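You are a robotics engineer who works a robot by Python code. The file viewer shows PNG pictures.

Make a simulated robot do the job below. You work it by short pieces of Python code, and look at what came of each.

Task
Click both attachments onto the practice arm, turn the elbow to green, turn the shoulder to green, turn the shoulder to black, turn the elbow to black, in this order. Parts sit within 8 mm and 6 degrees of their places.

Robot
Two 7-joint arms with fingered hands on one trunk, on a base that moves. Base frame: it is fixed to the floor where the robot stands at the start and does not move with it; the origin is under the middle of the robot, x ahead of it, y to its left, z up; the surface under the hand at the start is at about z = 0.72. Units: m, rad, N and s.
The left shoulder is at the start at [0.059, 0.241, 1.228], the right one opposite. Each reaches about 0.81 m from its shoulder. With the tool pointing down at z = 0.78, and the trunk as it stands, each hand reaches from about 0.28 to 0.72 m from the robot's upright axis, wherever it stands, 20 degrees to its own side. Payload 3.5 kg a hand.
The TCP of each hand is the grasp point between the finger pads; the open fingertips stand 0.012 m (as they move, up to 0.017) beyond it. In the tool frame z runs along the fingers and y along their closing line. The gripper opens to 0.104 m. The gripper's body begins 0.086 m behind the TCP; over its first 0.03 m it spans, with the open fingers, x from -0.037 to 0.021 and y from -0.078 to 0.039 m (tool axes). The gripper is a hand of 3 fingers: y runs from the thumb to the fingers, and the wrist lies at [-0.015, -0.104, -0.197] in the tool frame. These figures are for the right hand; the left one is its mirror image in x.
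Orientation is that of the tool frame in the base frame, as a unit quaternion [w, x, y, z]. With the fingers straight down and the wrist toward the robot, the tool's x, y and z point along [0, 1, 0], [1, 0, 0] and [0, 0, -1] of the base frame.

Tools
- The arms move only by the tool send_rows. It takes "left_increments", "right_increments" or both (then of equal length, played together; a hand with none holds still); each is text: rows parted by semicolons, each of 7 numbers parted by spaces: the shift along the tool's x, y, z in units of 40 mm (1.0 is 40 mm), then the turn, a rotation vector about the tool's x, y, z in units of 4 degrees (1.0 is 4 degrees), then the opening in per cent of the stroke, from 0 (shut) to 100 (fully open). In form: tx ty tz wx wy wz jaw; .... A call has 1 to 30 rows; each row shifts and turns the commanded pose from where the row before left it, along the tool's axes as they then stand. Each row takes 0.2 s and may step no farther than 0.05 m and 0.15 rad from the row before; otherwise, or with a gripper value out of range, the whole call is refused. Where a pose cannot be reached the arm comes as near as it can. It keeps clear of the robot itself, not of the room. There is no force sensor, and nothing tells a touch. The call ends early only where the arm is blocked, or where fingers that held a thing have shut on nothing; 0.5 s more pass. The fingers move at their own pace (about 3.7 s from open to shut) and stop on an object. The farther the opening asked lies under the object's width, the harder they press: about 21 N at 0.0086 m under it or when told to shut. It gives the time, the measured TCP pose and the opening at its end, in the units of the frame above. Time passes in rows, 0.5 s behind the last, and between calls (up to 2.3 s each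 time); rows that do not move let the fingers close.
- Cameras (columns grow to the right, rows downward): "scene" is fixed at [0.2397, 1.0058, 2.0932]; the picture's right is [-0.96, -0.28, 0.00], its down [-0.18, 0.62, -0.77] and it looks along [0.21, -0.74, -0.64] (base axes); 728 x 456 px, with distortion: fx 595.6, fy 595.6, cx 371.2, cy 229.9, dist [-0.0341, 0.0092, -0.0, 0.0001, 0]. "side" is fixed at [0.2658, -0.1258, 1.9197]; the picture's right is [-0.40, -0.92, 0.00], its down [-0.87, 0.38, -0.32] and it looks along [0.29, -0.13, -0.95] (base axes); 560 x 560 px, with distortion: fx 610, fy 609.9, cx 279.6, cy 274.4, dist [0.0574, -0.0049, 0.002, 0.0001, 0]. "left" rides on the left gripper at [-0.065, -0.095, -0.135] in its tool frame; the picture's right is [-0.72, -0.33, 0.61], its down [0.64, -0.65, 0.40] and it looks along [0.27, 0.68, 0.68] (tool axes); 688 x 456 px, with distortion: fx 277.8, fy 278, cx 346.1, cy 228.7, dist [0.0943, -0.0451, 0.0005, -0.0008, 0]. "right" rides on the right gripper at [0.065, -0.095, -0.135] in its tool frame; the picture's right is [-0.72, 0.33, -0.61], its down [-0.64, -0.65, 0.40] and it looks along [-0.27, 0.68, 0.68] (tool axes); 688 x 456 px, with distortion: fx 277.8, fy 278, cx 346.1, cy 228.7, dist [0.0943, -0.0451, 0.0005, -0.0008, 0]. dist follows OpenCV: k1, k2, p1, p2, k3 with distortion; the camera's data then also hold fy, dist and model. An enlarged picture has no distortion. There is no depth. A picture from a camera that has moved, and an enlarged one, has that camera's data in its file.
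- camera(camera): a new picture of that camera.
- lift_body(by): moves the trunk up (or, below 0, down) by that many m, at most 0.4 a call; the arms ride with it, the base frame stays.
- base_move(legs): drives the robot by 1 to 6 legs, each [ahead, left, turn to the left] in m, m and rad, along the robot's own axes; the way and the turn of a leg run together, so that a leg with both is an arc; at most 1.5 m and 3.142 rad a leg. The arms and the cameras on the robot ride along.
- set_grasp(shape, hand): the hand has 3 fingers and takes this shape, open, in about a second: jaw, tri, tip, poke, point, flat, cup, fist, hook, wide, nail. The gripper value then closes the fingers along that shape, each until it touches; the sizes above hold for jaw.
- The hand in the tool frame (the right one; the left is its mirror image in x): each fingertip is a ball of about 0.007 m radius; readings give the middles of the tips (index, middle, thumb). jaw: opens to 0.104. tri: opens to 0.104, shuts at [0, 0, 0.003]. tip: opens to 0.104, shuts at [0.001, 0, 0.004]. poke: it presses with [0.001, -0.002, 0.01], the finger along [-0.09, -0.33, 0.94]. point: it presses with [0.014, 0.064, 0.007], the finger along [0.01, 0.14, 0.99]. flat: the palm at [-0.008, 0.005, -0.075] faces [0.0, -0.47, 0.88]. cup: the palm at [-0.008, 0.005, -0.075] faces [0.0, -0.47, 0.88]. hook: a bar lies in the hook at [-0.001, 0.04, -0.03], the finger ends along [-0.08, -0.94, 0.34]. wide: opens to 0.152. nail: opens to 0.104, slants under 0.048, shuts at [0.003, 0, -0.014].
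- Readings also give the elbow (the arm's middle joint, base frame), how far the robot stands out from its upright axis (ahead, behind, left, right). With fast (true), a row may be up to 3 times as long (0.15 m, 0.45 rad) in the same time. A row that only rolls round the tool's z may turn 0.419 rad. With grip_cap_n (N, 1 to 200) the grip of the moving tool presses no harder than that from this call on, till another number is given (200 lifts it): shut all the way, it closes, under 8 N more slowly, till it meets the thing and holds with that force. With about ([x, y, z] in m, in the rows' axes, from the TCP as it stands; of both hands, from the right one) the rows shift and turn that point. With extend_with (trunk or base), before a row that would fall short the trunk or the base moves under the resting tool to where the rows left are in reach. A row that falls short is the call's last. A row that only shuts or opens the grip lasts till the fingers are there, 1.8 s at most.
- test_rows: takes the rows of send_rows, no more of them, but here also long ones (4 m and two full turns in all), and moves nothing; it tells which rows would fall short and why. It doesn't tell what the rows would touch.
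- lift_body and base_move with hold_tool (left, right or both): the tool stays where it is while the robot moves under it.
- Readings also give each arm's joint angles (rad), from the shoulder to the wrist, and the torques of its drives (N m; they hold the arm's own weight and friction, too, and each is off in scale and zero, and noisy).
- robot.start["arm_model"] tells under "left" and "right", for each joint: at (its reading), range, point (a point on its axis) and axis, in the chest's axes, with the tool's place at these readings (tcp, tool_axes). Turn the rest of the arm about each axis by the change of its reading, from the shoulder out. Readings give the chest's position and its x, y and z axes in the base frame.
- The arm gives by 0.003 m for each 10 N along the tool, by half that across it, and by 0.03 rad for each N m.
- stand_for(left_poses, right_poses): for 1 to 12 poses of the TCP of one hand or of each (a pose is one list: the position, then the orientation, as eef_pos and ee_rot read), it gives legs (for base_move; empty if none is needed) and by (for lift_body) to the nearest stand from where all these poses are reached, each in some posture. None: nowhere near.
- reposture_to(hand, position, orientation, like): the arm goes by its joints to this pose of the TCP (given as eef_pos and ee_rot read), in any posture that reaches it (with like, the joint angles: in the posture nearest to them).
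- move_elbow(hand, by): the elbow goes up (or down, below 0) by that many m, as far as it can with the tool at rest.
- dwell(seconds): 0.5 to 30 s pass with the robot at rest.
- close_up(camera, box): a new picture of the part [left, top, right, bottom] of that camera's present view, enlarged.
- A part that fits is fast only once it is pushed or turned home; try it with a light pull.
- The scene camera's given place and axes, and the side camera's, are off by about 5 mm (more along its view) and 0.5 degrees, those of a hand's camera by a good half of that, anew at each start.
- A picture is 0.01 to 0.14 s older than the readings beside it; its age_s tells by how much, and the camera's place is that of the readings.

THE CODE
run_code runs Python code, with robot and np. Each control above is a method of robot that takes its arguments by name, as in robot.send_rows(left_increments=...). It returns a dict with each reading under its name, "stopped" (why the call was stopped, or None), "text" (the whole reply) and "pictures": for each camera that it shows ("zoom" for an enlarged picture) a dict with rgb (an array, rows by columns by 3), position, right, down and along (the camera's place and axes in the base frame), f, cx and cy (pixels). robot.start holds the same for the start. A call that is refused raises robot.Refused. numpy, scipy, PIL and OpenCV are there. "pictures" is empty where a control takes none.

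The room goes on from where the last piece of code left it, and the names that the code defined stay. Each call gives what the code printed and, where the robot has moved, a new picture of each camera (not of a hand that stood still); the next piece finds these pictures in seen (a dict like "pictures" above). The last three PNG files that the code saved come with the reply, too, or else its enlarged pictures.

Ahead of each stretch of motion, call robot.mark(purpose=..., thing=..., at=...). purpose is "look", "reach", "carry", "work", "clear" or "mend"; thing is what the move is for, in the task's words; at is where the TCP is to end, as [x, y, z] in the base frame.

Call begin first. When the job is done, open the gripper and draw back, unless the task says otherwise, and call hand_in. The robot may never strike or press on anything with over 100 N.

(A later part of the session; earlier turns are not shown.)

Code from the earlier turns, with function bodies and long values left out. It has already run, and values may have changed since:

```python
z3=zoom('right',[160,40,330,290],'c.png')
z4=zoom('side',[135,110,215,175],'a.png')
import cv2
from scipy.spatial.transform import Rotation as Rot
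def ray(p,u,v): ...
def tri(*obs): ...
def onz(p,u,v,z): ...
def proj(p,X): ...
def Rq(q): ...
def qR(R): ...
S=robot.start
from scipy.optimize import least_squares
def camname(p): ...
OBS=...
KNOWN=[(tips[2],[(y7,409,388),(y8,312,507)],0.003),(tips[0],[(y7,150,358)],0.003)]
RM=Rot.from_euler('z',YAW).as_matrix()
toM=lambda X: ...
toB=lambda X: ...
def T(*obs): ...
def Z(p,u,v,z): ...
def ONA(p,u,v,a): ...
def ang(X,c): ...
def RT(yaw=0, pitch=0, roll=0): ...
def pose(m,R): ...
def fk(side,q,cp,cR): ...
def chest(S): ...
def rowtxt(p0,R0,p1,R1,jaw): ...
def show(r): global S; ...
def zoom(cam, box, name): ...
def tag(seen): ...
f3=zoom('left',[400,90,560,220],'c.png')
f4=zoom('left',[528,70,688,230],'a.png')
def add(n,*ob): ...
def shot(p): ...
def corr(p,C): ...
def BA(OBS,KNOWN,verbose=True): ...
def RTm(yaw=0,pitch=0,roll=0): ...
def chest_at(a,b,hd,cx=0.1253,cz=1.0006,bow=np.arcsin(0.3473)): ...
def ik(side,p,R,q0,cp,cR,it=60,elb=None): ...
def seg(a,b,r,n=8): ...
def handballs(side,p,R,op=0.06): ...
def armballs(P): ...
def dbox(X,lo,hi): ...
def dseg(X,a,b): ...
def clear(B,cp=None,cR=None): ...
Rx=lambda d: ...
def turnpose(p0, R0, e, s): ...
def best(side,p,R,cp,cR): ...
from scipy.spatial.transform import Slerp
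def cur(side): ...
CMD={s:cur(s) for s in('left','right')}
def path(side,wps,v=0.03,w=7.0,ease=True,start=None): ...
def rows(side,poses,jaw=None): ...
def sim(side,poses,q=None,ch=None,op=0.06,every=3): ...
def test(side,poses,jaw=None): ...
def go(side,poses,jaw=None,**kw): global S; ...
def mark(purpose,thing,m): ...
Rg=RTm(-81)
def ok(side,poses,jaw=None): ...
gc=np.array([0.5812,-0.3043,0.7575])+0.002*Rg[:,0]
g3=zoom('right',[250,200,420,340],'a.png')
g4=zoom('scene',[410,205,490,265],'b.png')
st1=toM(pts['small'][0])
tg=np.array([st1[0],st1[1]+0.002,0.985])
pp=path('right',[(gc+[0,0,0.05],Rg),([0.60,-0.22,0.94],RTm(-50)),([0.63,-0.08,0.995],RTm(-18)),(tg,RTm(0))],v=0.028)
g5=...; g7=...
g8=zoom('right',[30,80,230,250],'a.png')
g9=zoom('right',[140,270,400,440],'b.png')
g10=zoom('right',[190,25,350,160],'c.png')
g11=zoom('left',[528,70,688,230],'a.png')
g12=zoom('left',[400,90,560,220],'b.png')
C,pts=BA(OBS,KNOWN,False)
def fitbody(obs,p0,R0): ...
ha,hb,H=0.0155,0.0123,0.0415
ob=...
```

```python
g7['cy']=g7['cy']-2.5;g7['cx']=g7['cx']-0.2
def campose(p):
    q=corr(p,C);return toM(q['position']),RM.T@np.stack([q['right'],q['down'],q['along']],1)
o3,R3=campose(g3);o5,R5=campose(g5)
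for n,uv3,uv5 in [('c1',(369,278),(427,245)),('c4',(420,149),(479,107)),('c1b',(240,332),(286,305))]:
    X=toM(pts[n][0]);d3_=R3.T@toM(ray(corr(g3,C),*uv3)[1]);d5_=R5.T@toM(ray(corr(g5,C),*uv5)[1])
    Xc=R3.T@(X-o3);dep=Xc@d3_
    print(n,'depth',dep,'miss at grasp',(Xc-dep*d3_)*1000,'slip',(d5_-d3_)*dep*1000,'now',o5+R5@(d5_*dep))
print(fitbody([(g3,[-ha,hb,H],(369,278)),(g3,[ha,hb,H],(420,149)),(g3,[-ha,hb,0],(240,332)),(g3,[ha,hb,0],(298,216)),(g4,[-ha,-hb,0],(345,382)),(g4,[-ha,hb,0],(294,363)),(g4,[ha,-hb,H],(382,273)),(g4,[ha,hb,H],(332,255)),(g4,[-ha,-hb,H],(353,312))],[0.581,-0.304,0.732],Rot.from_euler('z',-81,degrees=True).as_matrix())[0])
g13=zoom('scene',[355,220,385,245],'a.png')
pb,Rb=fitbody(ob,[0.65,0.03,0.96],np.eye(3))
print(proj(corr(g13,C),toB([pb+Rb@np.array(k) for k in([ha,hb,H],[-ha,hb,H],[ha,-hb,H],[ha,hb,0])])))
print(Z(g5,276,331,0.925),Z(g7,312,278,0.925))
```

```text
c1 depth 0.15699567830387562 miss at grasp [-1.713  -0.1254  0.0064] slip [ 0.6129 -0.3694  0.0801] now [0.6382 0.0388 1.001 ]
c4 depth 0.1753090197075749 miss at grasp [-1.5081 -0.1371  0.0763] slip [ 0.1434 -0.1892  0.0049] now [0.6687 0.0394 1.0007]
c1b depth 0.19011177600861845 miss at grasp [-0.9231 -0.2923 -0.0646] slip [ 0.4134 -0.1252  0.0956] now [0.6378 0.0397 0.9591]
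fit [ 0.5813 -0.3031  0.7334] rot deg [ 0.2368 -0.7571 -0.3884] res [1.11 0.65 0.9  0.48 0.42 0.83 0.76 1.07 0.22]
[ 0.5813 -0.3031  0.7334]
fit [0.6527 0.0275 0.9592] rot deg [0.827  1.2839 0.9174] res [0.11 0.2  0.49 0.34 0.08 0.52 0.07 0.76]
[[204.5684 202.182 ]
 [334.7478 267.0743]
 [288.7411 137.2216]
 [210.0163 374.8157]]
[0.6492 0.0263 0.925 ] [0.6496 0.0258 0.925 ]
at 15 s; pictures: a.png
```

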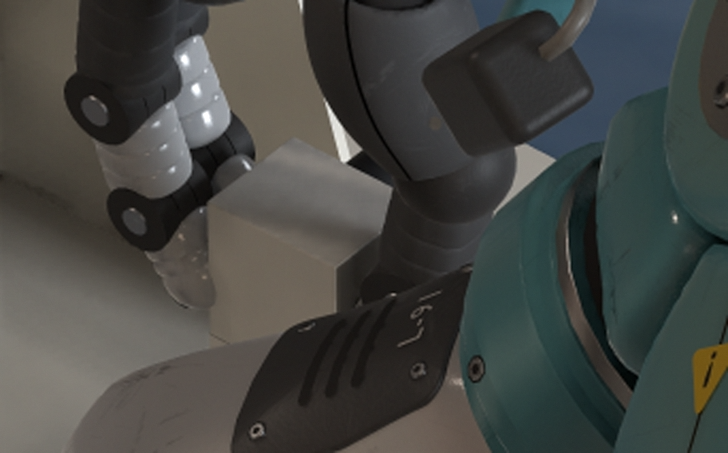

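```python
ob+=[(g13,[ha,hb,H],(208,204)),(g13,[-ha,hb,H],(336,266)),(g13,[ha,-hb,H],(296,138))]
pb,Rb=fitbody(ob,[0.65,0.03,0.96],np.eye(3))
st1=toM(pts['small'][0])
CMD['right']=cur('right');p,R=CMD['right']
inh=(R.T@(pb-p),R.T@Rb);print(inh[0])
def tcp_for(inh,pb,Rb=np.eye(3)):
    R=Rb@inh[1].T;return np.array(pb)-R@inh[0],R
tg=tcp_for(inh,st1+[0,0,0.003])
pp=path('right',[tg],v=0.011)
mark('carry','camera attachment',tg[0])
go('right',pp)
g14=zoom('right',[250,230,400,350],'a.png')
g15=zoom('left',[574,50,688,150],'b.png')
```

```text
fit [0.652  0.0278 0.9599] rot deg [0.8596 1.1726 0.4058] res [0.27 0.1  0.66 0.33 0.07 0.35 0.13 0.92 0.56 0.2  0.74]
[-0.0039  0.0003  0.0241]
stopped: None t 16.0 right M [0.6471 0.0282 0.9517] err mm [-1.666  -2.1003 -0.2532] deg [0.01 0.09 0.41] grip 0.0251
  q [-0.353, 2.459, 0.97, 1.871, 1.517, -1.335, 1.485] tau [13.23, 3.01, 6.84, -2.85, -0.75, 0.12, 0.05] elb [ 0.4541 -0.2515  1.1736] chest [0.114  0.0495 1.0011]
at 16 s; pictures: scene, right, side, a.png, b.png
```

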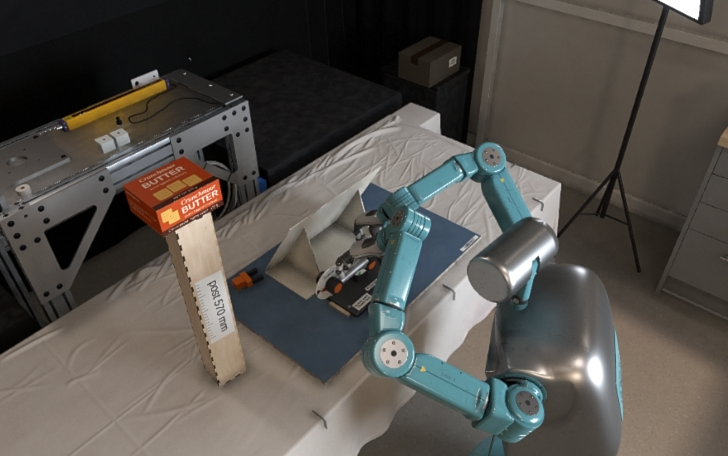

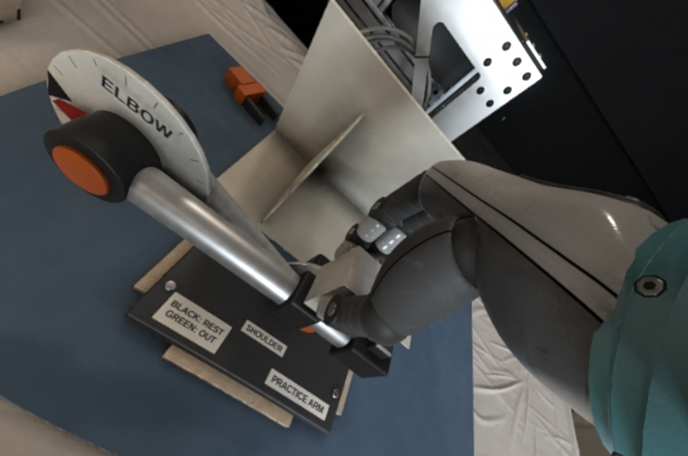

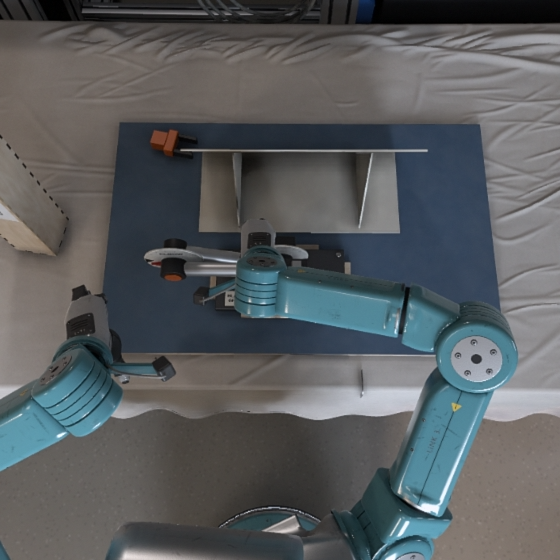

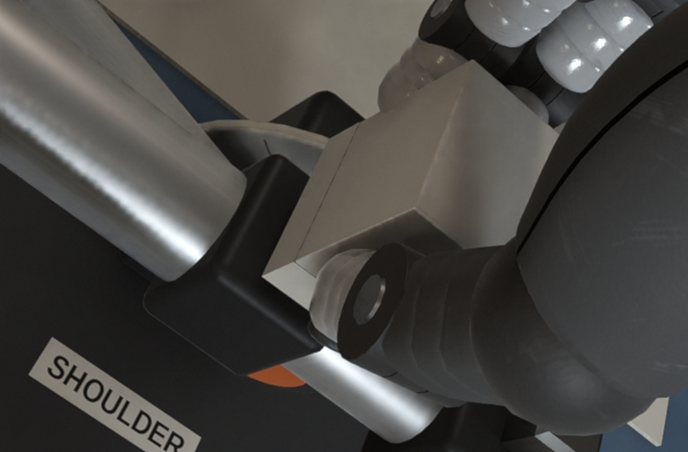

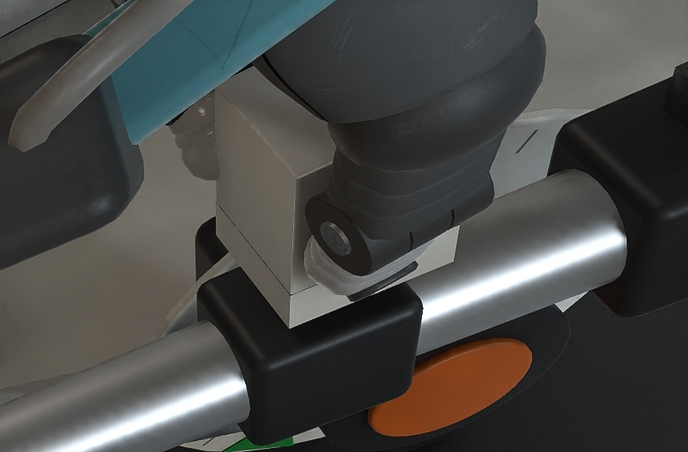

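```python
def Kof(p): return np.array([[p['f'],0,p['cx']],[0,p['f'],p['cy']],[0,0,1.]])
def Rof(p): return np.stack([p['right'],p['down'],p['along']],1)
def match(ref,uv,new,X,nrm,hw=22,sr=45):
    a=corr(ref,C);b=corr(new,C)
    o,d=ray(a,*uv);X=o+d*((X-o)@d)
    n=toB(nrm);Hm=Kof(b)@Rof(b).T@(np.eye(3)+np.outer(a['position']-b['position'],n)/((X-a['position'])@n))@Rof(a)@np.linalg.inv(Kof(a))
    c=Hm@[uv[0],uv[1],1];c=c[:2]/c[2]
    Tm=np.array([[1,0,hw-c[0]],[0,1,hw-c[1]],[0,0,1]])
    t=cv2.warpPerspective(a['rgb'],Tm@Hm,(2*hw+1,2*hw+1),borderMode=cv2.BORDER_REPLICATE)
    T2=np.array([[1,0,hw+sr-c[0]],[0,1,hw+sr-c[1]]])
    im=cv2.warpAffine(b['rgb'],T2,(2*(hw+sr)+1,)*2,borderMode=cv2.BORDER_REPLICATE)
    m=cv2.matchTemplate(im,t,cv2.TM_CCOEFF_NORMED);_,s,_,l=cv2.minMaxLoc(m)
    return c+np.array(l)-sr,s
NRM={'ecap':[1,0,0],'ektip':[1,0,0],'ek1':[1,0,0],'scap':[1,0,0],'sktip':[1,0,0],'sk1':[1,0,0],'sk2':[1,0,0],'wtop':[0.86,0,0.5]}
def relocate(cam,names,thr=0.85):
    full=dict(robot.camera(camera=cam)['pictures'][cam]);full['cam']=cam;got=[]
    for n in names:
        X=pts[n][0];u,v=proj(corr(full,C),X)[0]
        if not(8<u<680 and 8<v<448) or (X-full['position'])@full['along']<0.03: continue
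        u0=np.clip(u-68,0,688-136);v0=np.clip(v-45,0,456-90)
        z=zoom(cam,[u0,v0,u0+136,v0+90],None)
        dn=(X-z['position'])/np.linalg.norm(X-z['position'])
        ref=max(OBS[n],key=lambda o:dn@(X-o[0]['position'])/np.linalg.norm(X-o[0]['position']))
        uv,s=match(ref[0],ref[1:],z,X,NRM.get(n,[0,0,1]),hw=30)
        if s>thr: got.append((n,z,uv,s))
    key=shot(full);C[key]=np.zeros(6)
    def res(x):
        C[key]=x;r=[]
        for n,z,uv,s in got:
            o,d=ray(corr(z,C),*uv);Y=pts[n][0]-o;r+=list((Y-d*(d@Y))/0.0003)
        return np.r_[r,x[:3]/np.radians(0.15),x[3:]/0.001]
    s=least_squares(res,np.zeros(6),x_scale=0.002,loss='soft_l1',f_scale=1.5);C[key]=s.x
    print(cam,'shot corr deg',np.degrees(s.x[:3]).round(2),'mm(M)',toM(Rof(full)@s.x[3:]*1000).round(1),[(g[0],round(g[3],2),round(float(np.linalg.norm(e))*0.3,1)) for g,e in zip(got,s.fun[:-6].reshape(-1,3))])
    return got
got=relocate('right',['ektip','ek1','boltNL','boltNR','sh1','sh2','mFL','g1','g2','wNL'])
for k in('position','right','down','along'): g15[k]=f4[k]
g15['cy']-=2.5
print(match(g7,(510,171),g15,toB([0.70,-0.04,0.87]),[1,0,0]),match(g7,(590,322),g15,toB([0.635,-0.02,0.885]),[1,0,0]))
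print(proj(corr(g15,C),onz(corr(g7,C),510,171,0.87)),proj(corr(g15,C),onz(corr(g7,C),590,322,0.87)))
g16=zoom('scene',[355,226,385,251],'a.png')
ob2=[(g14,[-ha,hb,H],(414,207)),(g14,[ha,hb,H],(472,59)),(g14,[-ha,hb,0],(261,274)),(g14,[ha,hb,0],(328,139)),
    (g15,[-ha,hb,H],(297,177)),(g15,[-ha,hb,0],(289,329)),(g15,[ha,hb,0],(216,238)),(g15,[-ha,-hb,0],(454,260))]
pb2,Rb2=fitbody(ob2,[0.65,0.03,0.93],np.eye(3))
o5,R5=campose(g5);o14,R14=campose(g14)
print('by hand camera pose',o14+R14@R5.T@(pb-o5),np.degrees(Rot.from_matrix(R14@R5.T@Rb).as_rotvec()),'stud',st1)
```

```text
right shot corr deg [0.06 0.07 0.05] mm(M) [-0.8  0.7 -0.8] [('ektip', 0.92, 0.2), ('boltNL', 0.96, 0.1), ('boltNR', 0.95, 0.3), ('sh1', 0.99, 0.3), ('sh2', 0.99, 0.4), ('mFL', 1.0, 0.6), ('g1', 0.91, 1.6), ('g2', 1.0, 0.2)]
(array([527.28  , 141.0351]), 0.6734402775764465) (array([614.8608, 309.2314]), 0.9853768348693848)
[[527.28   141.0351]] [[615.8608 308.2314]]
fit [0.6492 0.023  0.9265] rot deg [0.2725 0.7771 0.3955] res [0.08 0.25 0.34 0.38 0.06 0.36 0.5  0.55]
by hand camera pose [0.648  0.0235 0.9285] [-0.0961  0.1399  0.2831] stud [0.6494 0.0261 0.925 ]
at 16 s; pictures: a.png
```

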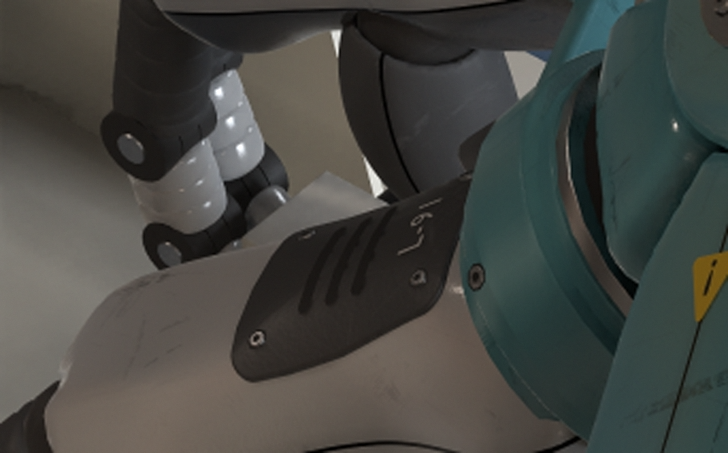

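```python
print(fitbody(ob2+[(g16,[ha,-hb,H],(326,171))],[0.65,0.03,0.93],np.eye(3))[0])
def nudge(side,d,n=1,rot=None,jaw=None,**kw):
    p,R=CMD[side];R2=R if rot is None else Rot.from_rotvec(np.radians(rot)).as_matrix()@R
    sl=Slerp([0,1],Rot.from_matrix([R,R2]))
    return go(side,[(p+np.array(d)*k/n,sl(k/n).as_matrix()) for k in range(1,n+1)],jaw,**kw)
CMD['right']=cur('right')
nudge('right',[0.0008,0.0026,-0.0008],2)
got=relocate('right',['ektip','ek1','boltNL','boltNR','sh1','sh2','mFL','g2','wNL'])
o,Rr_=campose(got[0][1]);print('part',o+Rr_@R5.T@(pb-o5),np.degrees(Rot.from_matrix(Rr_@R5.T@Rb).as_rotvec()),'stud',st1)
g17=zoom('right',[250,230,400,350],'a.png')
g18=zoom('left',[574,50,688,150],'b.png')
```

```text
fit [0.6481 0.0235 0.928 ] rot deg [0.1338 0.6097 0.1717] res [0.22 0.05 0.55 0.34 0.19 0.31 0.65 0.51 0.38]
[0.6481 0.0235 0.928 ]
stopped: None t 16.8 right M [0.6497 0.03   0.9498] err mm [ 1.7979 -0.8053 -1.1   ] deg [-0. -0.  0.] grip 0.0244
  q [-0.405, 2.442, 1.037, 1.866, 1.485, -1.379, 1.484] tau [13.29, 2.77, 7.32, -2.58, -0.83, 0.11, 0.04] elb [ 0.4646 -0.2516  1.1631] chest [0.1146 0.0496 1.0005]
right shot corr deg [0.03 0.1  0.08] mm(M) [-0.7 -1.  -0.3] [('ektip', 0.92, 0.1), ('boltNL', 0.96, 0.2), ('boltNR', 0.95, 0.4), ('sh1', 0.99, 0.1), ('sh2', 0.99, 0.4), ('mFL', 1.0, 0.1), ('g2', 0.99, 0.7), ('wNL', 0.98, 18.2)]
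part [0.6494 0.026  0.9272] [-0.1188  0.2051  0.2853] stud [0.6494 0.0261 0.925 ]
at 17 s; pictures: scene, side, a.png, b.png
```

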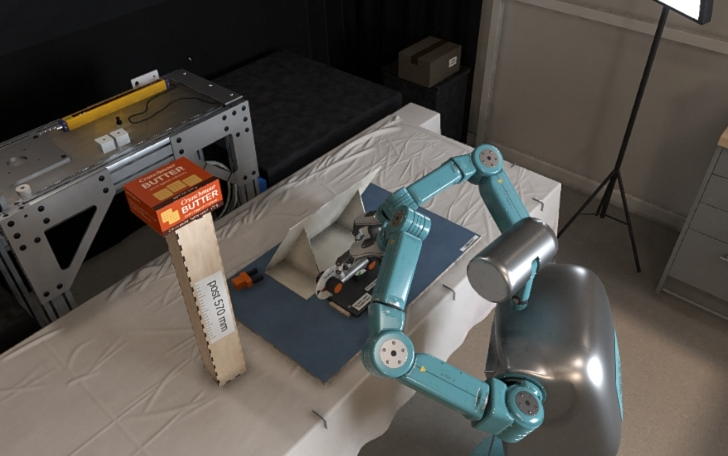

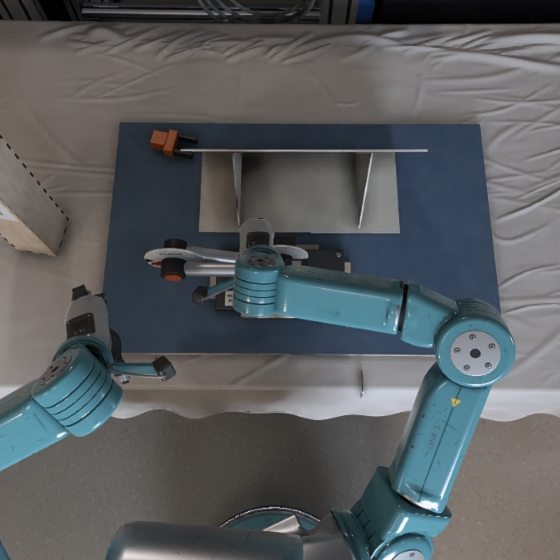

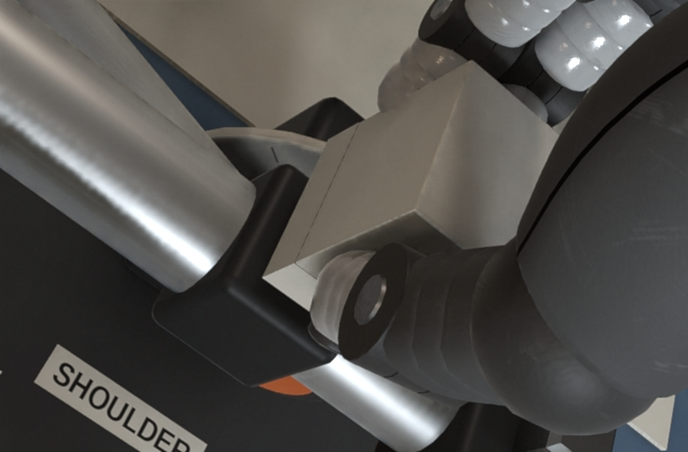

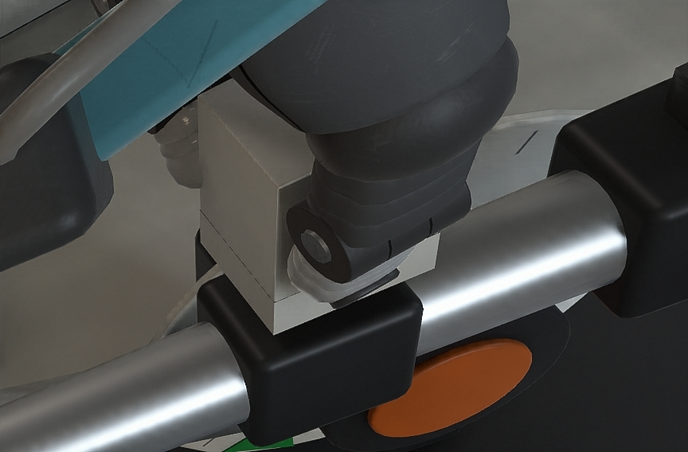

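```python
mark('work','camera attachment',CMD['right'][0]+[0,0,-0.013])
nudge('right',[0,0,-0.013],7)
def check_r():
    got=relocate('right',['boltNL','boltNR','sh1','sh2','mFL','g2','g1'])
    o,Rr_=campose(got[0][1]);print('part',o+Rr_@R5.T@(pb-o5),np.degrees(Rot.from_matrix(Rr_@R5.T@Rb).as_rotvec()),'stud',st1)
    return zoom('right',[250,230,400,350],'a.png'),zoom('left',[574,50,688,150],'b.png')
g19,g20=check_r()
```

```text
stopped: None t 18.4 right M [0.6493 0.0327 0.9402] err mm [1.3945 1.8569 2.3   ] deg [ 0.1  -0.06 -0.06] grip 0.025
  q [-0.417, 2.442, 1.023, 1.883, 1.466, -1.363, 1.511] tau [10.39, 3.14, 4.5, -1.53, -0.17, 0.04, 0.02] elb [ 0.4656 -0.2499  1.1604] chest [0.1141 0.0496 1.0006]
right shot corr deg [-0.02  0.05 -0.01] mm(M) [-0.7 -0.1  0. ] [('boltNL', 0.95, 0.2), ('boltNR', 0.95, 0.3), ('sh1', 0.99, 0.3), ('sh2', 0.99, 0.3), ('mFL', 1.0, 0.8), ('g2', 0.99, 0.2), ('g1', 0.89, 2.5)]
part [0.6487 0.0268 0.9168] [-0.0312  0.0429  0.2152] stud [0.6494 0.0261 0.925 ]
at 18 s; pictures: scene, right, side, a.png, b.png
```

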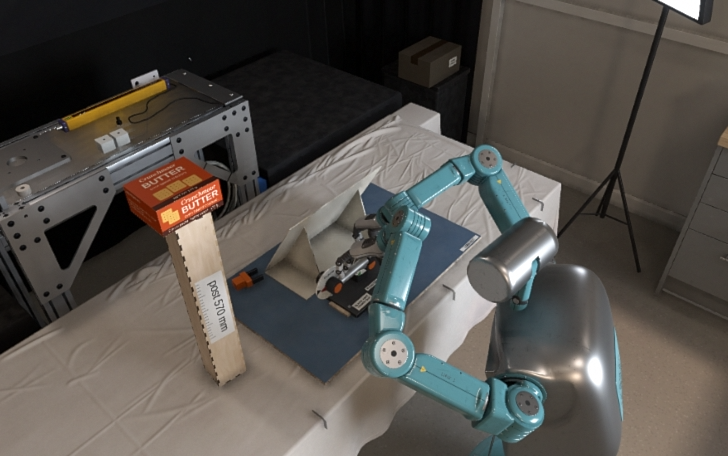

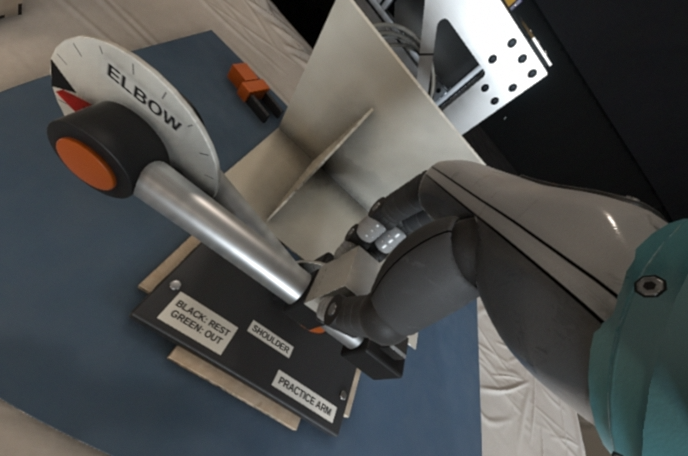

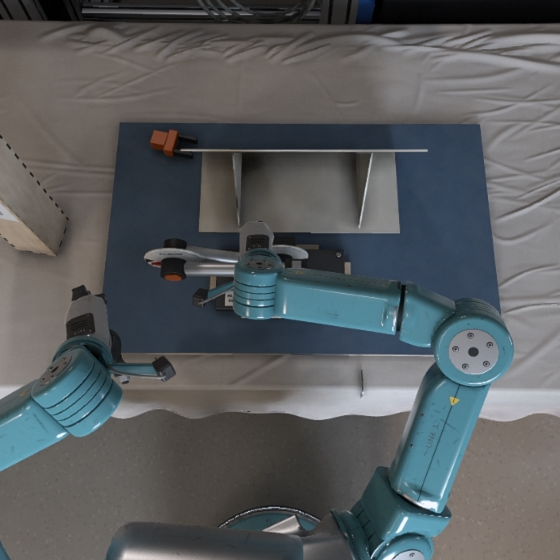

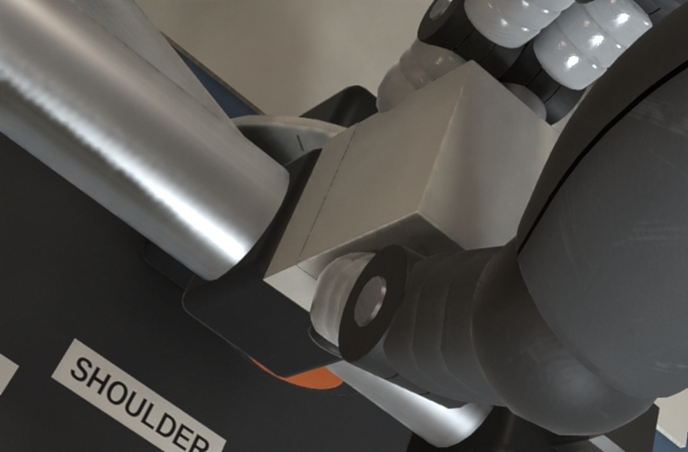

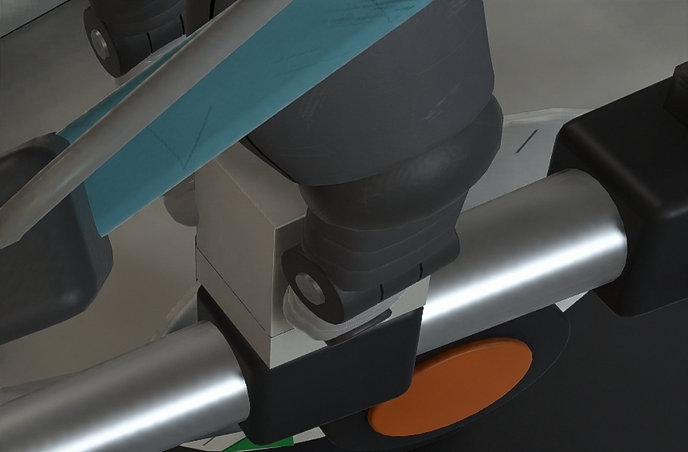

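```python
def force(side,tau0):
    cp,cR=toM(chest(S)[0]),RM.T@chest(S)[1]
    t,Rt,P,A=fk(side,S[side+'_joint angles'],cp,cR)
    J=np.cross(A,t-P);F=np.linalg.lstsq(J,np.array(S[side+'_joint torques'])-tau0,rcond=None)[0]
    print('force by hand (M)',F.round(1));return F
tau0=np.array([13.26,2.89,7.2,-2.7,-0.8,0.11,0.04])
force('right',tau0)
mark('work','camera attachment',CMD['right'][0]+[0,0,-0.004])
nudge('right',[0,0,-0.004],3);force('right',tau0)
g21,g22=check_r()
```

```text
force by hand (M) [ 0.4 -0.4 -6.9]
stopped: None t 19.2 right M [0.6494 0.0325 0.9397] err mm [1.5664 1.7139 5.8   ] deg [ 0.29 -0.19 -0.06] grip 0.0252
  q [-0.419, 2.438, 1.021, 1.885, 1.461, -1.358, 1.511] tau [7.14, 2.56, 1.4, -1.05, 0.14, -0.14, -0.02] elb [ 0.4657 -0.2526  1.1567] chest [0.1128 0.0497 1.0012]
force by hand (M) [  3.5  -1.5 -14.6]
right shot corr deg [0.01 0.03 0.07] mm(M) [-1.2 -0.1 -0.2] [('boltNL', 0.96, 0.3), ('boltNR', 0.95, 0.3), ('sh1', 0.99, 0.4), ('sh2', 0.99, 0.5), ('mFL', 1.0, 0.6), ('g2', 0.99, 0.1), ('g1', 0.88, 2.4)]
part [0.649  0.0266 0.9168] [0.1416 0.0323 0.284 ] stud [0.6494 0.0261 0.925 ]
at 19 s; pictures: scene, side, a.png, b.png
```

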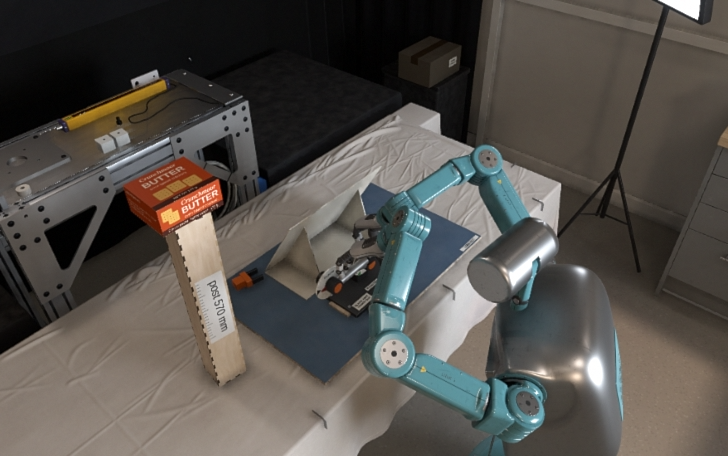

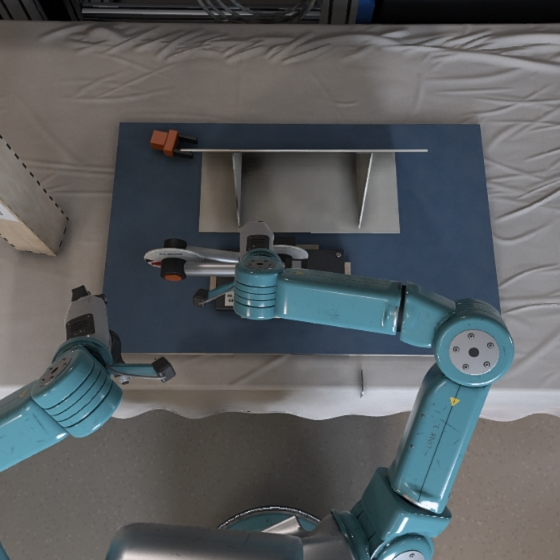

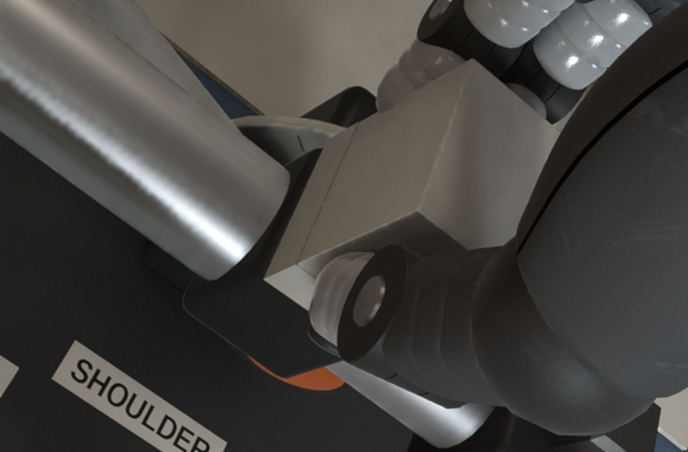

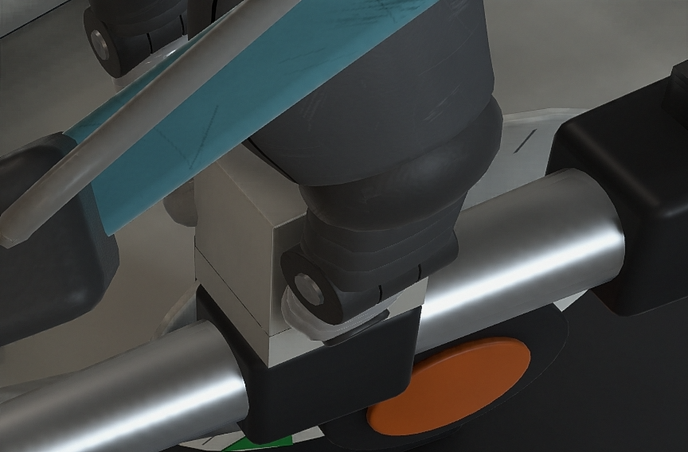

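```python
mark('work','camera attachment',CMD['right'][0]+[0,0,0.0085])
nudge('right',[0,0,0.0085],4);force('right',tau0)
g23,g24=check_r()
```

```text
stopped: None t 20.2 right M [0.6487 0.0301 0.9402] err mm [ 0.8644 -0.6688 -2.2   ] deg [-0.07  0.32  0.16] grip 0.0249
  q [-0.414, 2.44, 1.021, 1.88, 1.473, -1.361, 1.501] tau [15.83, 2.81, 6.94, -3.57, -1.26, -0.54, -0.06] elb [ 0.4674 -0.2505  1.1603] chest [0.1154 0.0507 1.0004]
force by hand (M) [-0.4 -3.4  4.6]
right shot corr deg [0.07 0.11 0.05] mm(M) [-0.7 -0.4  0.2] [('boltNL', 0.96, 0.3), ('boltNR', 0.95, 0.4), ('sh1', 0.99, 0.3), ('sh2', 0.99, 0.4), ('mFL', 1.0, 0.6), ('g2', 0.99, 0.1), ('g1', 0.89, 2.4)]
part [0.6489 0.0262 0.9176] [-0.088   0.388   0.4073] stud [0.6494 0.0261 0.925 ]
at 20 s; pictures: scene, side, a.png, b.png
```

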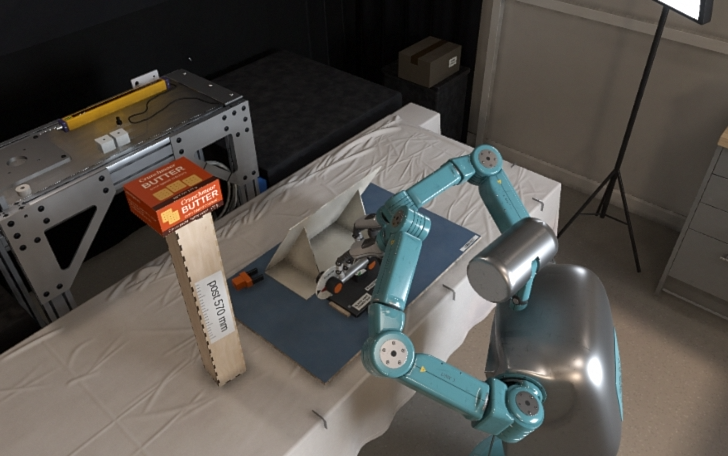

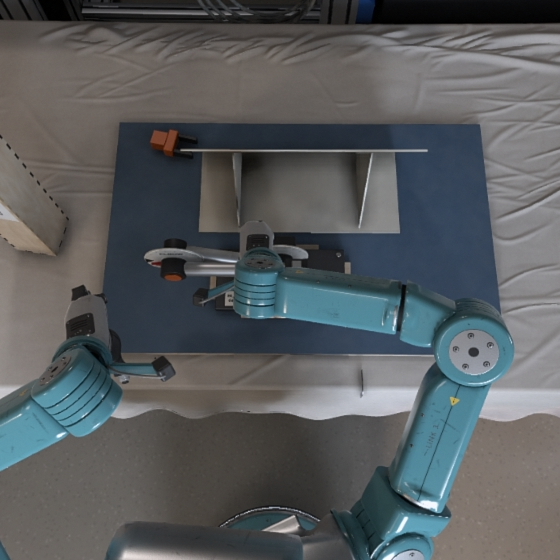

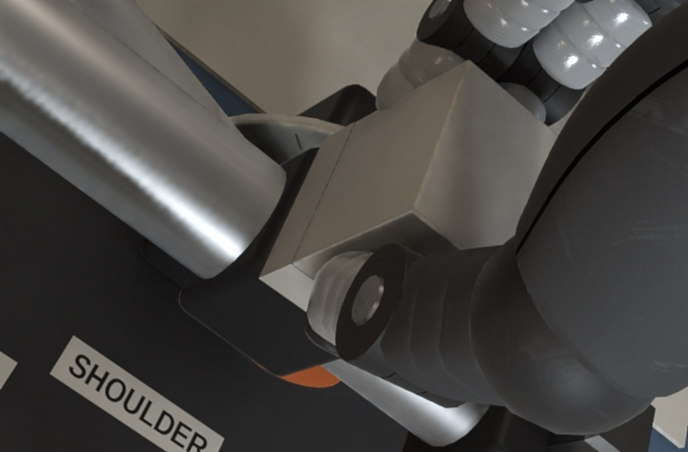

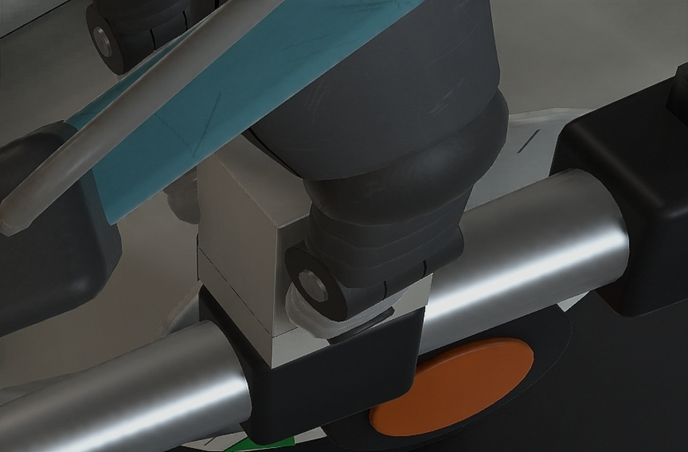

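```python
E=np.array([0.6492,0.1762,0.9007]);SH=np.array([0.6492,-0.0117,0.8323])
def evalturn(side,st,R0,r=0.095,cz=None):
    cp,cR=chest_at(*st);sy=1 if side=='left' else -1
    out=[];hd=9;ch=9
    for e_,s_ in[(0,0),(30,0),(60,0),(90,0),(120,0),(120,25),(120,50),(120,75),(120,100)]:
        p,R=turnpose(E+[0,-r,0],R0,e_,s_)
        sh=cp+cR@np.array([0.02,sy*.24,0]);w=p+R@np.array([0.015*sy,-.104,-.197])
        c=clear(handballs(side,p,R,0.025),cp,cR);hd=min(hd,c['head']);ch=min(ch,c['chest']);out.append(np.linalg.norm(w-sh))
    return round(min(out),3),round(max(out),3),hd,ch
for st in [(0.0,0.03,-5),(0.04,0.03,-5),(0.04,0.03,5),(0.07,0.03,10),(0.04,-0.03,5),(0.0,0.0,0)]:
    print(st,'L',[evalturn('left',st,RTm(0,pt,ro)) for pt,ro in((0,0),(0,20),(-10,20))])
    print('     R',[evalturn('right',st,RTm(0,pt,ro)) for pt,ro in((45,0),(70,0),(30,30))])
st=(0.17,0.03,-5);print('     R',[evalturn('right',st,RTm(0,pt,ro)) for pt,ro in((45,0),(70,0),(30,30))])
```

```text
(0.0, 0.03, -5) L [(np.float64(0.391), np.float64(0.58), 0.196, 0.24), (np.float64(0.4), np.float64(0.632), 0.204, 0.244), (np.float64(0.439), np.float64(0.66), 0.237, 0.282)]
     R [(np.float64(0.334), np.float64(0.599), 0.097, 0.125), (np.float64(0.307), np.float64(0.525), 0.111, 0.116), (np.float64(0.374), np.float64(0.658), 0.109, 0.153)]
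(0.04, 0.03, -5) L [(np.float64(0.352), np.float64(0.555), 0.156, 0.201), (np.float64(0.362), np.float64(0.608), 0.165, 0.205), (np.float64(0.401), np.float64(0.635), 0.199, 0.243)]
     R [(np.float64(0.297), np.float64(0.579), 0.06, 0.086), (np.float64(0.267), np.float64(0.503), 0.076, 0.077), (np.float64(0.338), np.float64(0.638), 0.069, 0.113)]
(0.04, 0.03, 5) L [(np.float64(0.388), np.float64(0.598), 0.16, 0.212), (np.float64(0.396), np.float64(0.651), 0.16, 0.205), (np.float64(0.434), np.float64(0.678), 0.198, 0.242)]
     R [(np.float64(0.257), np.float64(0.538), 0.057, 0.1), (np.float64(0.227), np.float64(0.46), 0.07, 0.094), (np.float64(0.304), np.float64(0.597), 0.073, 0.118)]
(0.07, 0.03, 10) L [(np.float64(0.38), np.float64(0.6), 0.127, 0.183), (np.float64(0.386), np.float64(0.653), 0.124, 0.17), (np.float64(0.425), np.float64(0.68), 0.162, 0.207)]
     R [(np.float64(0.214), np.float64(0.505), 0.029, 0.074), (np.float64(0.182), np.float64(0.424), 0.041, 0.07), (np.float64(0.267), np.float64(0.563), 0.045, 0.084)]
(0.04, -0.03, 5) L [(np.float64(0.399), np.float64(0.56), 0.154, 0.217), (np.float64(0.407), np.float64(0.609), 0.165, 0.21), (np.float64(0.445), np.float64(0.638), 0.202, 0.247)]
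     R [(np.float64(0.265), np.float64(0.593), 0.058, 0.105), (np.float64(0.227), np.float64(0.513), 0.075, 0.084), (np.float64(0.302), np.float64(0.651), 0.069, 0.123)]
(0.0, 0.0, 0) L [(np.float64(0.413), np.float64(0.583), 0.2, 0.247), (np.float64(0.423), np.float64(0.633), 0.204, 0.246), (np.float64(0.461), np.float64(0.662), 0.242, 0.284)]
     R [(np.float64(0.316), np.float64(0.604), 0.1, 0.134), (np.float64(0.286), np.float64(0.528), 0.109, 0.127), (np.float64(0.354), np.float64(0.663), 0.115, 0.158)]
     R [(np.float64(0.184), np.float64(0.531), -0.04, -0.038), (np.float64(0.138), np.float64(0.448), -0.007, -0.04), (np.float64(0.231), np.float64(0.588), -0.06, -0.007)]
at 20 s; pictures: none, as the robot has not moved
```

```python
stB=(0.165,0.0,-3);stC=(0.055,-0.02,-3)
chB=chest_at(*stB);chC=chest_at(*stC)
ql=S['left_joint angles'];pL,RL,_,_=fk('left',ql,*chB);print(pL)
Rpick=RTm(-12,6,10);gp=np.array([0.9995,0.2535,0.749])
print('zaxis',Rpick[:,2])
ppA=path('left',[([0.72,0.20,1.05],RTm(-8,6,10)),([0.85,0.285,0.95],Rpick),(gp+[-0.01,0.008,0.06],Rpick),(gp,Rpick)],start=(pL,RL))
q=sim('left',ppA,ql,chB)
ppB=path('left',[(gp+[-0.01,0.008,0.06],Rpick),([0.85,0.285,0.95],Rpick),([0.76,0.24,1.03],RTm(-4,6,10))],start=ppA[-1])
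q=sim('left',ppB,q,chB,every=6)
pL,RL,_,_=fk('left',q,*chC)
ppC=path('left',[([0.649,0.0,1.02],RTm(0,6,10)),([0.649,-0.037,0.98],RTm(0,6,10)),([0.649,-0.037,0.936],RTm(0,6,10)),([0.649,-0.037,1.0],RTm(0,6,10)),([0.649,0.08,1.0],RTm(0,0,0)),([0.649,0.08,0.903],RTm(0,0,0))],start=(pL,RL))
q=sim('left',ppC,q,chC,every=6)
for ro in (0,-15):
    pt=[turnpose(E+[0,-.095,0.002],RTm(0,0,ro),e_,0) for e_ in range(0,121,5)]+[turnpose(E+[0,-.095,0.002],RTm(0,0,ro),120,s_) for s_ in range(5,101,5)]
    print('roll',ro,pt[0][1][:,2]);sim('left',pt,q,chC,op=0.025,every=4)
```

```text
[ 0.7001 -0.0158  1.0776]
zaxis [ 0.1381  0.1472 -0.9794]
0 [ 0.7   -0.001  1.077] err 0.000 [ 2.33  0.2  -1.08  1.59  1.31 -2.01  1.26] elb [0.593 0.255 1.125]
3 [0.704 0.09  1.072] err 0.000 [ 2.31  0.48 -1.06  1.81  1.36 -2.    1.14] elb [0.581 0.335 1.111]
6 [0.714 0.17  1.058] err 0.000 [ 2.25  0.72 -1.04  1.94  1.33 -1.96  0.95] elb [0.557 0.4   1.085]
9 [0.737 0.228 1.035] err 0.000 [ 2.16  0.9  -1.03  1.97  1.28 -1.84  0.76] elb [0.531 0.442 1.056]
12 [0.806 0.274 0.985] err 0.000 [ 2.01  0.98 -1.07  1.82  1.17 -1.59  0.53] elb [0.521 0.458 1.023]
15 [0.874 0.284 0.93 ] err 0.000 [ 1.9   0.9  -1.13  1.59  1.09 -1.39  0.39] elb [0.541 0.441 1.001]
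18 [0.945 0.274 0.873] err 0.000 [ 1.84  0.71 -1.18  1.24  1.02 -1.19  0.28] elb [0.576 0.397 0.983]
21 [0.99  0.261 0.806] err 0.000 [ 1.77  0.54 -1.21  0.92  0.99 -1.    0.18] elb [0.599 0.35  0.961]
24 [0.999 0.254 0.749] err 0.000 [ 1.69  0.47 -1.23  0.8   0.97 -0.87  0.17] elb [0.603 0.331 0.937]
{'wall': (0.019, 21), 'table': (0.001, 24), 'elb': (0.081, 9), 'head': (0.083, 3), 'arm_wall': (0.051, 24), 'arm_post': (0.058, 17), 'arm_elb': (0.036, 24), 'arm_fore': (0.072, 24)}
0 [0.999 0.255 0.761] err 0.000 [ 1.71  0.48 -1.22  0.82  0.97 -0.9   0.17] elb [0.602 0.334 0.943]
6 [0.914 0.279 0.898] err 0.000 [ 1.86  0.81 -1.16  1.41  1.04 -1.28  0.34] elb [0.56  0.42  0.991]
12 [0.781 0.255 1.012] err 0.000 [ 2.09  0.92 -1.06  1.87  1.18 -1.75  0.68] elb [0.531 0.446 1.04 ]
14 [0.76 0.24 1.03] err 0.000 [ 2.14  0.88 -1.05  1.9   1.2  -1.84  0.76] elb [0.536 0.438 1.053]
{'wall': (0.019, 1), 'table': (0.013, 0), 'elb': (0.086, 14), 'arm_wall': (0.053, 0), 'arm_post': (0.058, 6), 'arm_elb': (0.041, 0), 'arm_fore': (0.077, 0)}
0 [0.65  0.205 1.03 ] err 0.000 [ 2.15  0.84 -1.06  1.9   1.19 -1.86  0.8 ] elb [0.434 0.408 1.056]
6 [0.649 0.031 1.024] err 0.000 [ 2.22  0.32 -1.2   1.69  1.09 -1.97  1.13] elb [0.494 0.266 1.089]
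12 [ 0.649 -0.037  0.981] err 0.000 [ 2.17  0.13 -1.28  1.6   1.02 -1.93  1.24] elb [0.503 0.209 1.075]
18 [0.649 0.08  0.98 ] err 0.000 [ 2.05  0.54 -1.1   1.84  1.17 -1.88  1.17] elb [0.486 0.332 1.042]
21 [0.649 0.08  0.903] err 0.000 [ 1.9   0.6  -1.17  1.97  1.05 -1.78  1.25] elb [0.482 0.348 0.998]
{'elb': (0.022, 21), 'fore': (0.004, 21)}
roll 0 [ 0.  0. -1.]
0 [0.649 0.081 0.903] err 0.000 [ 1.9   0.61 -1.17  1.97  1.05 -1.78  1.25] elb [0.482 0.349 0.998]
4 [0.649 0.088 0.935] err 0.000 [ 1.8   0.78 -0.97  2.02  1.18 -1.55  1.29] elb [0.452 0.396 0.98 ]
8 [0.649 0.105 0.963] err 0.000 [ 1.62  0.96 -0.79  2.04  1.35 -1.26  1.29] elb [0.41  0.439 0.957]
12 [0.649 0.13  0.984] err 0.000 [ 1.37  1.14 -0.62  2.03  1.58 -0.9   1.21] elb [0.358 0.472 0.939]
16 [0.649 0.162 0.995] err 0.000 [ 1.02  1.24 -0.43  1.99  2.   -0.56  0.93] elb [0.314 0.489 0.924]
20 [0.649 0.195 0.994] err 0.000 [ 0.63  1.07 -0.08  1.93  2.38 -0.52  0.58] elb [0.292 0.472 0.859]
24 [0.649 0.225 0.982] err 0.000 [ 0.49  0.76  0.09  1.84  2.54 -0.61  0.44] elb [0.281 0.418 0.782]
28 [0.649 0.16  1.054] err 0.000 [ 0.97  1.2  -0.38  2.    2.32 -0.35  0.82] elb [0.317 0.484 0.911]
32 [0.649 0.074 1.099] err 0.000 [ 1.81  1.1  -0.98  2.01  1.62 -0.6   1.57] elb [0.385 0.461 0.991]
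36 [ 0.649 -0.023  1.112] err 0.000 [ 2.12  0.72 -1.11  1.85  1.42 -1.02  1.71] elb [0.457 0.379 1.054]
40 [ 0.649 -0.118  1.092] err 0.000 [ 2.32  0.32 -1.27  1.56  1.38 -1.26  1.65] elb [0.484 0.266 1.114]
44 [ 0.649 -0.2    1.04 ] err 0.000 [ 2.4  -0.11 -1.42  1.12  1.39 -1.41  1.47] elb [0.469 0.137 1.133]
{'elb': (0.02, 0), 'fore': (-0.013, 0), 'arm_table': (0.057, 24)}
roll -15 [-0.     -0.2588 -0.9659]
0 [0.649 0.081 0.903] err 0.000 [ 1.78  0.75 -1.05  2.04  1.1  -1.58  1.3 ] elb [0.459 0.386 0.973]
4 [0.649 0.088 0.935] err 0.000 [ 1.64  0.91 -0.87  2.07  1.24 -1.3   1.33] elb [0.423 0.426 0.954]
8 [0.649 0.105 0.963] err 0.000 [ 1.43  1.07 -0.71  2.07  1.43 -0.96  1.31] elb [0.377 0.46  0.936]
12 [0.649 0.13  0.984] err 0.000 [ 1.16  1.19 -0.56  2.04  1.74 -0.59  1.14] elb [0.333 0.481 0.924]
16 [0.649 0.162 0.995] err 0.000 [ 0.77  1.12 -0.25  1.99  2.22 -0.44  0.74] elb [0.306 0.476 0.878]
20 [0.649 0.195 0.994] err 0.000 [ 0.55  0.82  0.01  1.92  2.41 -0.52  0.55] elb [0.291 0.429 0.797]
24 [0.649 0.225 0.982] err 0.000 [ 0.48  0.51  0.13  1.84  2.55 -0.61  0.44] elb [0.281 0.36  0.738]
28 [0.649 0.16  1.054] err 0.000 [ 0.76  0.98 -0.2   2.03  2.39 -0.28  0.73] elb [0.319 0.454 0.845]
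32 [0.649 0.074 1.099] err 0.000 [ 2.36  1.18 -1.82  2.07  1.89  0.02  1.51] elb [0.355 0.474 1.046]
36 [ 0.649 -0.023  1.112] err 0.000 [ 2.97  0.68 -2.36  1.97  2.84  0.04  0.85] elb [0.363 0.379 1.197]
40 [ 0.649 -0.118  1.092] err 0.027 [ 2.97  0.23 -2.38  1.64  2.86 -0.19  0.92] elb [0.382 0.255 1.24 ]
44 [ 0.649 -0.2    1.04 ] err 0.023 [ 2.97 -0.24 -2.47  1.25  2.86 -0.52  1.05] elb [0.372 0.115 1.232]
{'table': (0.055, 24), 'elb': (0.019, 0), 'fore': (-0.013, 0), 'arm_table': (0.019, 24)}
at 20 s; pictures: none, as the robot has not moved
```

```python
p,R=CMD['right'];park=np.array([0.532,-0.114,0.99])
rel=(p+[0,0,-0.0015],R)
pp=[rel,rel]+path('right',[(p+[0,0,0.045],R),([0.61,-0.02,1.005],RTm(18,6)),(park,RTm(62,20))],v=0.025,start=rel)
jw=[0]+[50]*(len(pp)-1)
sim('right',pp,every=0)
if ok('right',pp,jw):
    mark('clear','camera attachment',park)
    go('right',pp,jw)
    g25=zoom('left',[574,50,688,150],'a.png')
    g26=zoom('side',[220,220,320,320],'b.png')
```

```text
{'elb': (0.082, 0), 'fore': (0.021, 0)}
every row is in reach
stopped: None t 24.9 right M [ 0.5324 -0.1159  0.9895] err mm [ 0.3983 -1.9011 -0.5   ] deg [ 0.   -0.3  -0.56] grip 0.0512
  q [-0.052, 1.361, 1.166, 2.267, 1.93, -1.262, 0.009] tau [5.31, 10.39, 6.09, -1.08, 0.05, 0.55, 0.07] elb [ 0.3457 -0.4394  0.9521] chest [0.1155 0.0506 1.0002]
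at 25 s; pictures: scene, right, side, a.png, b.png
```

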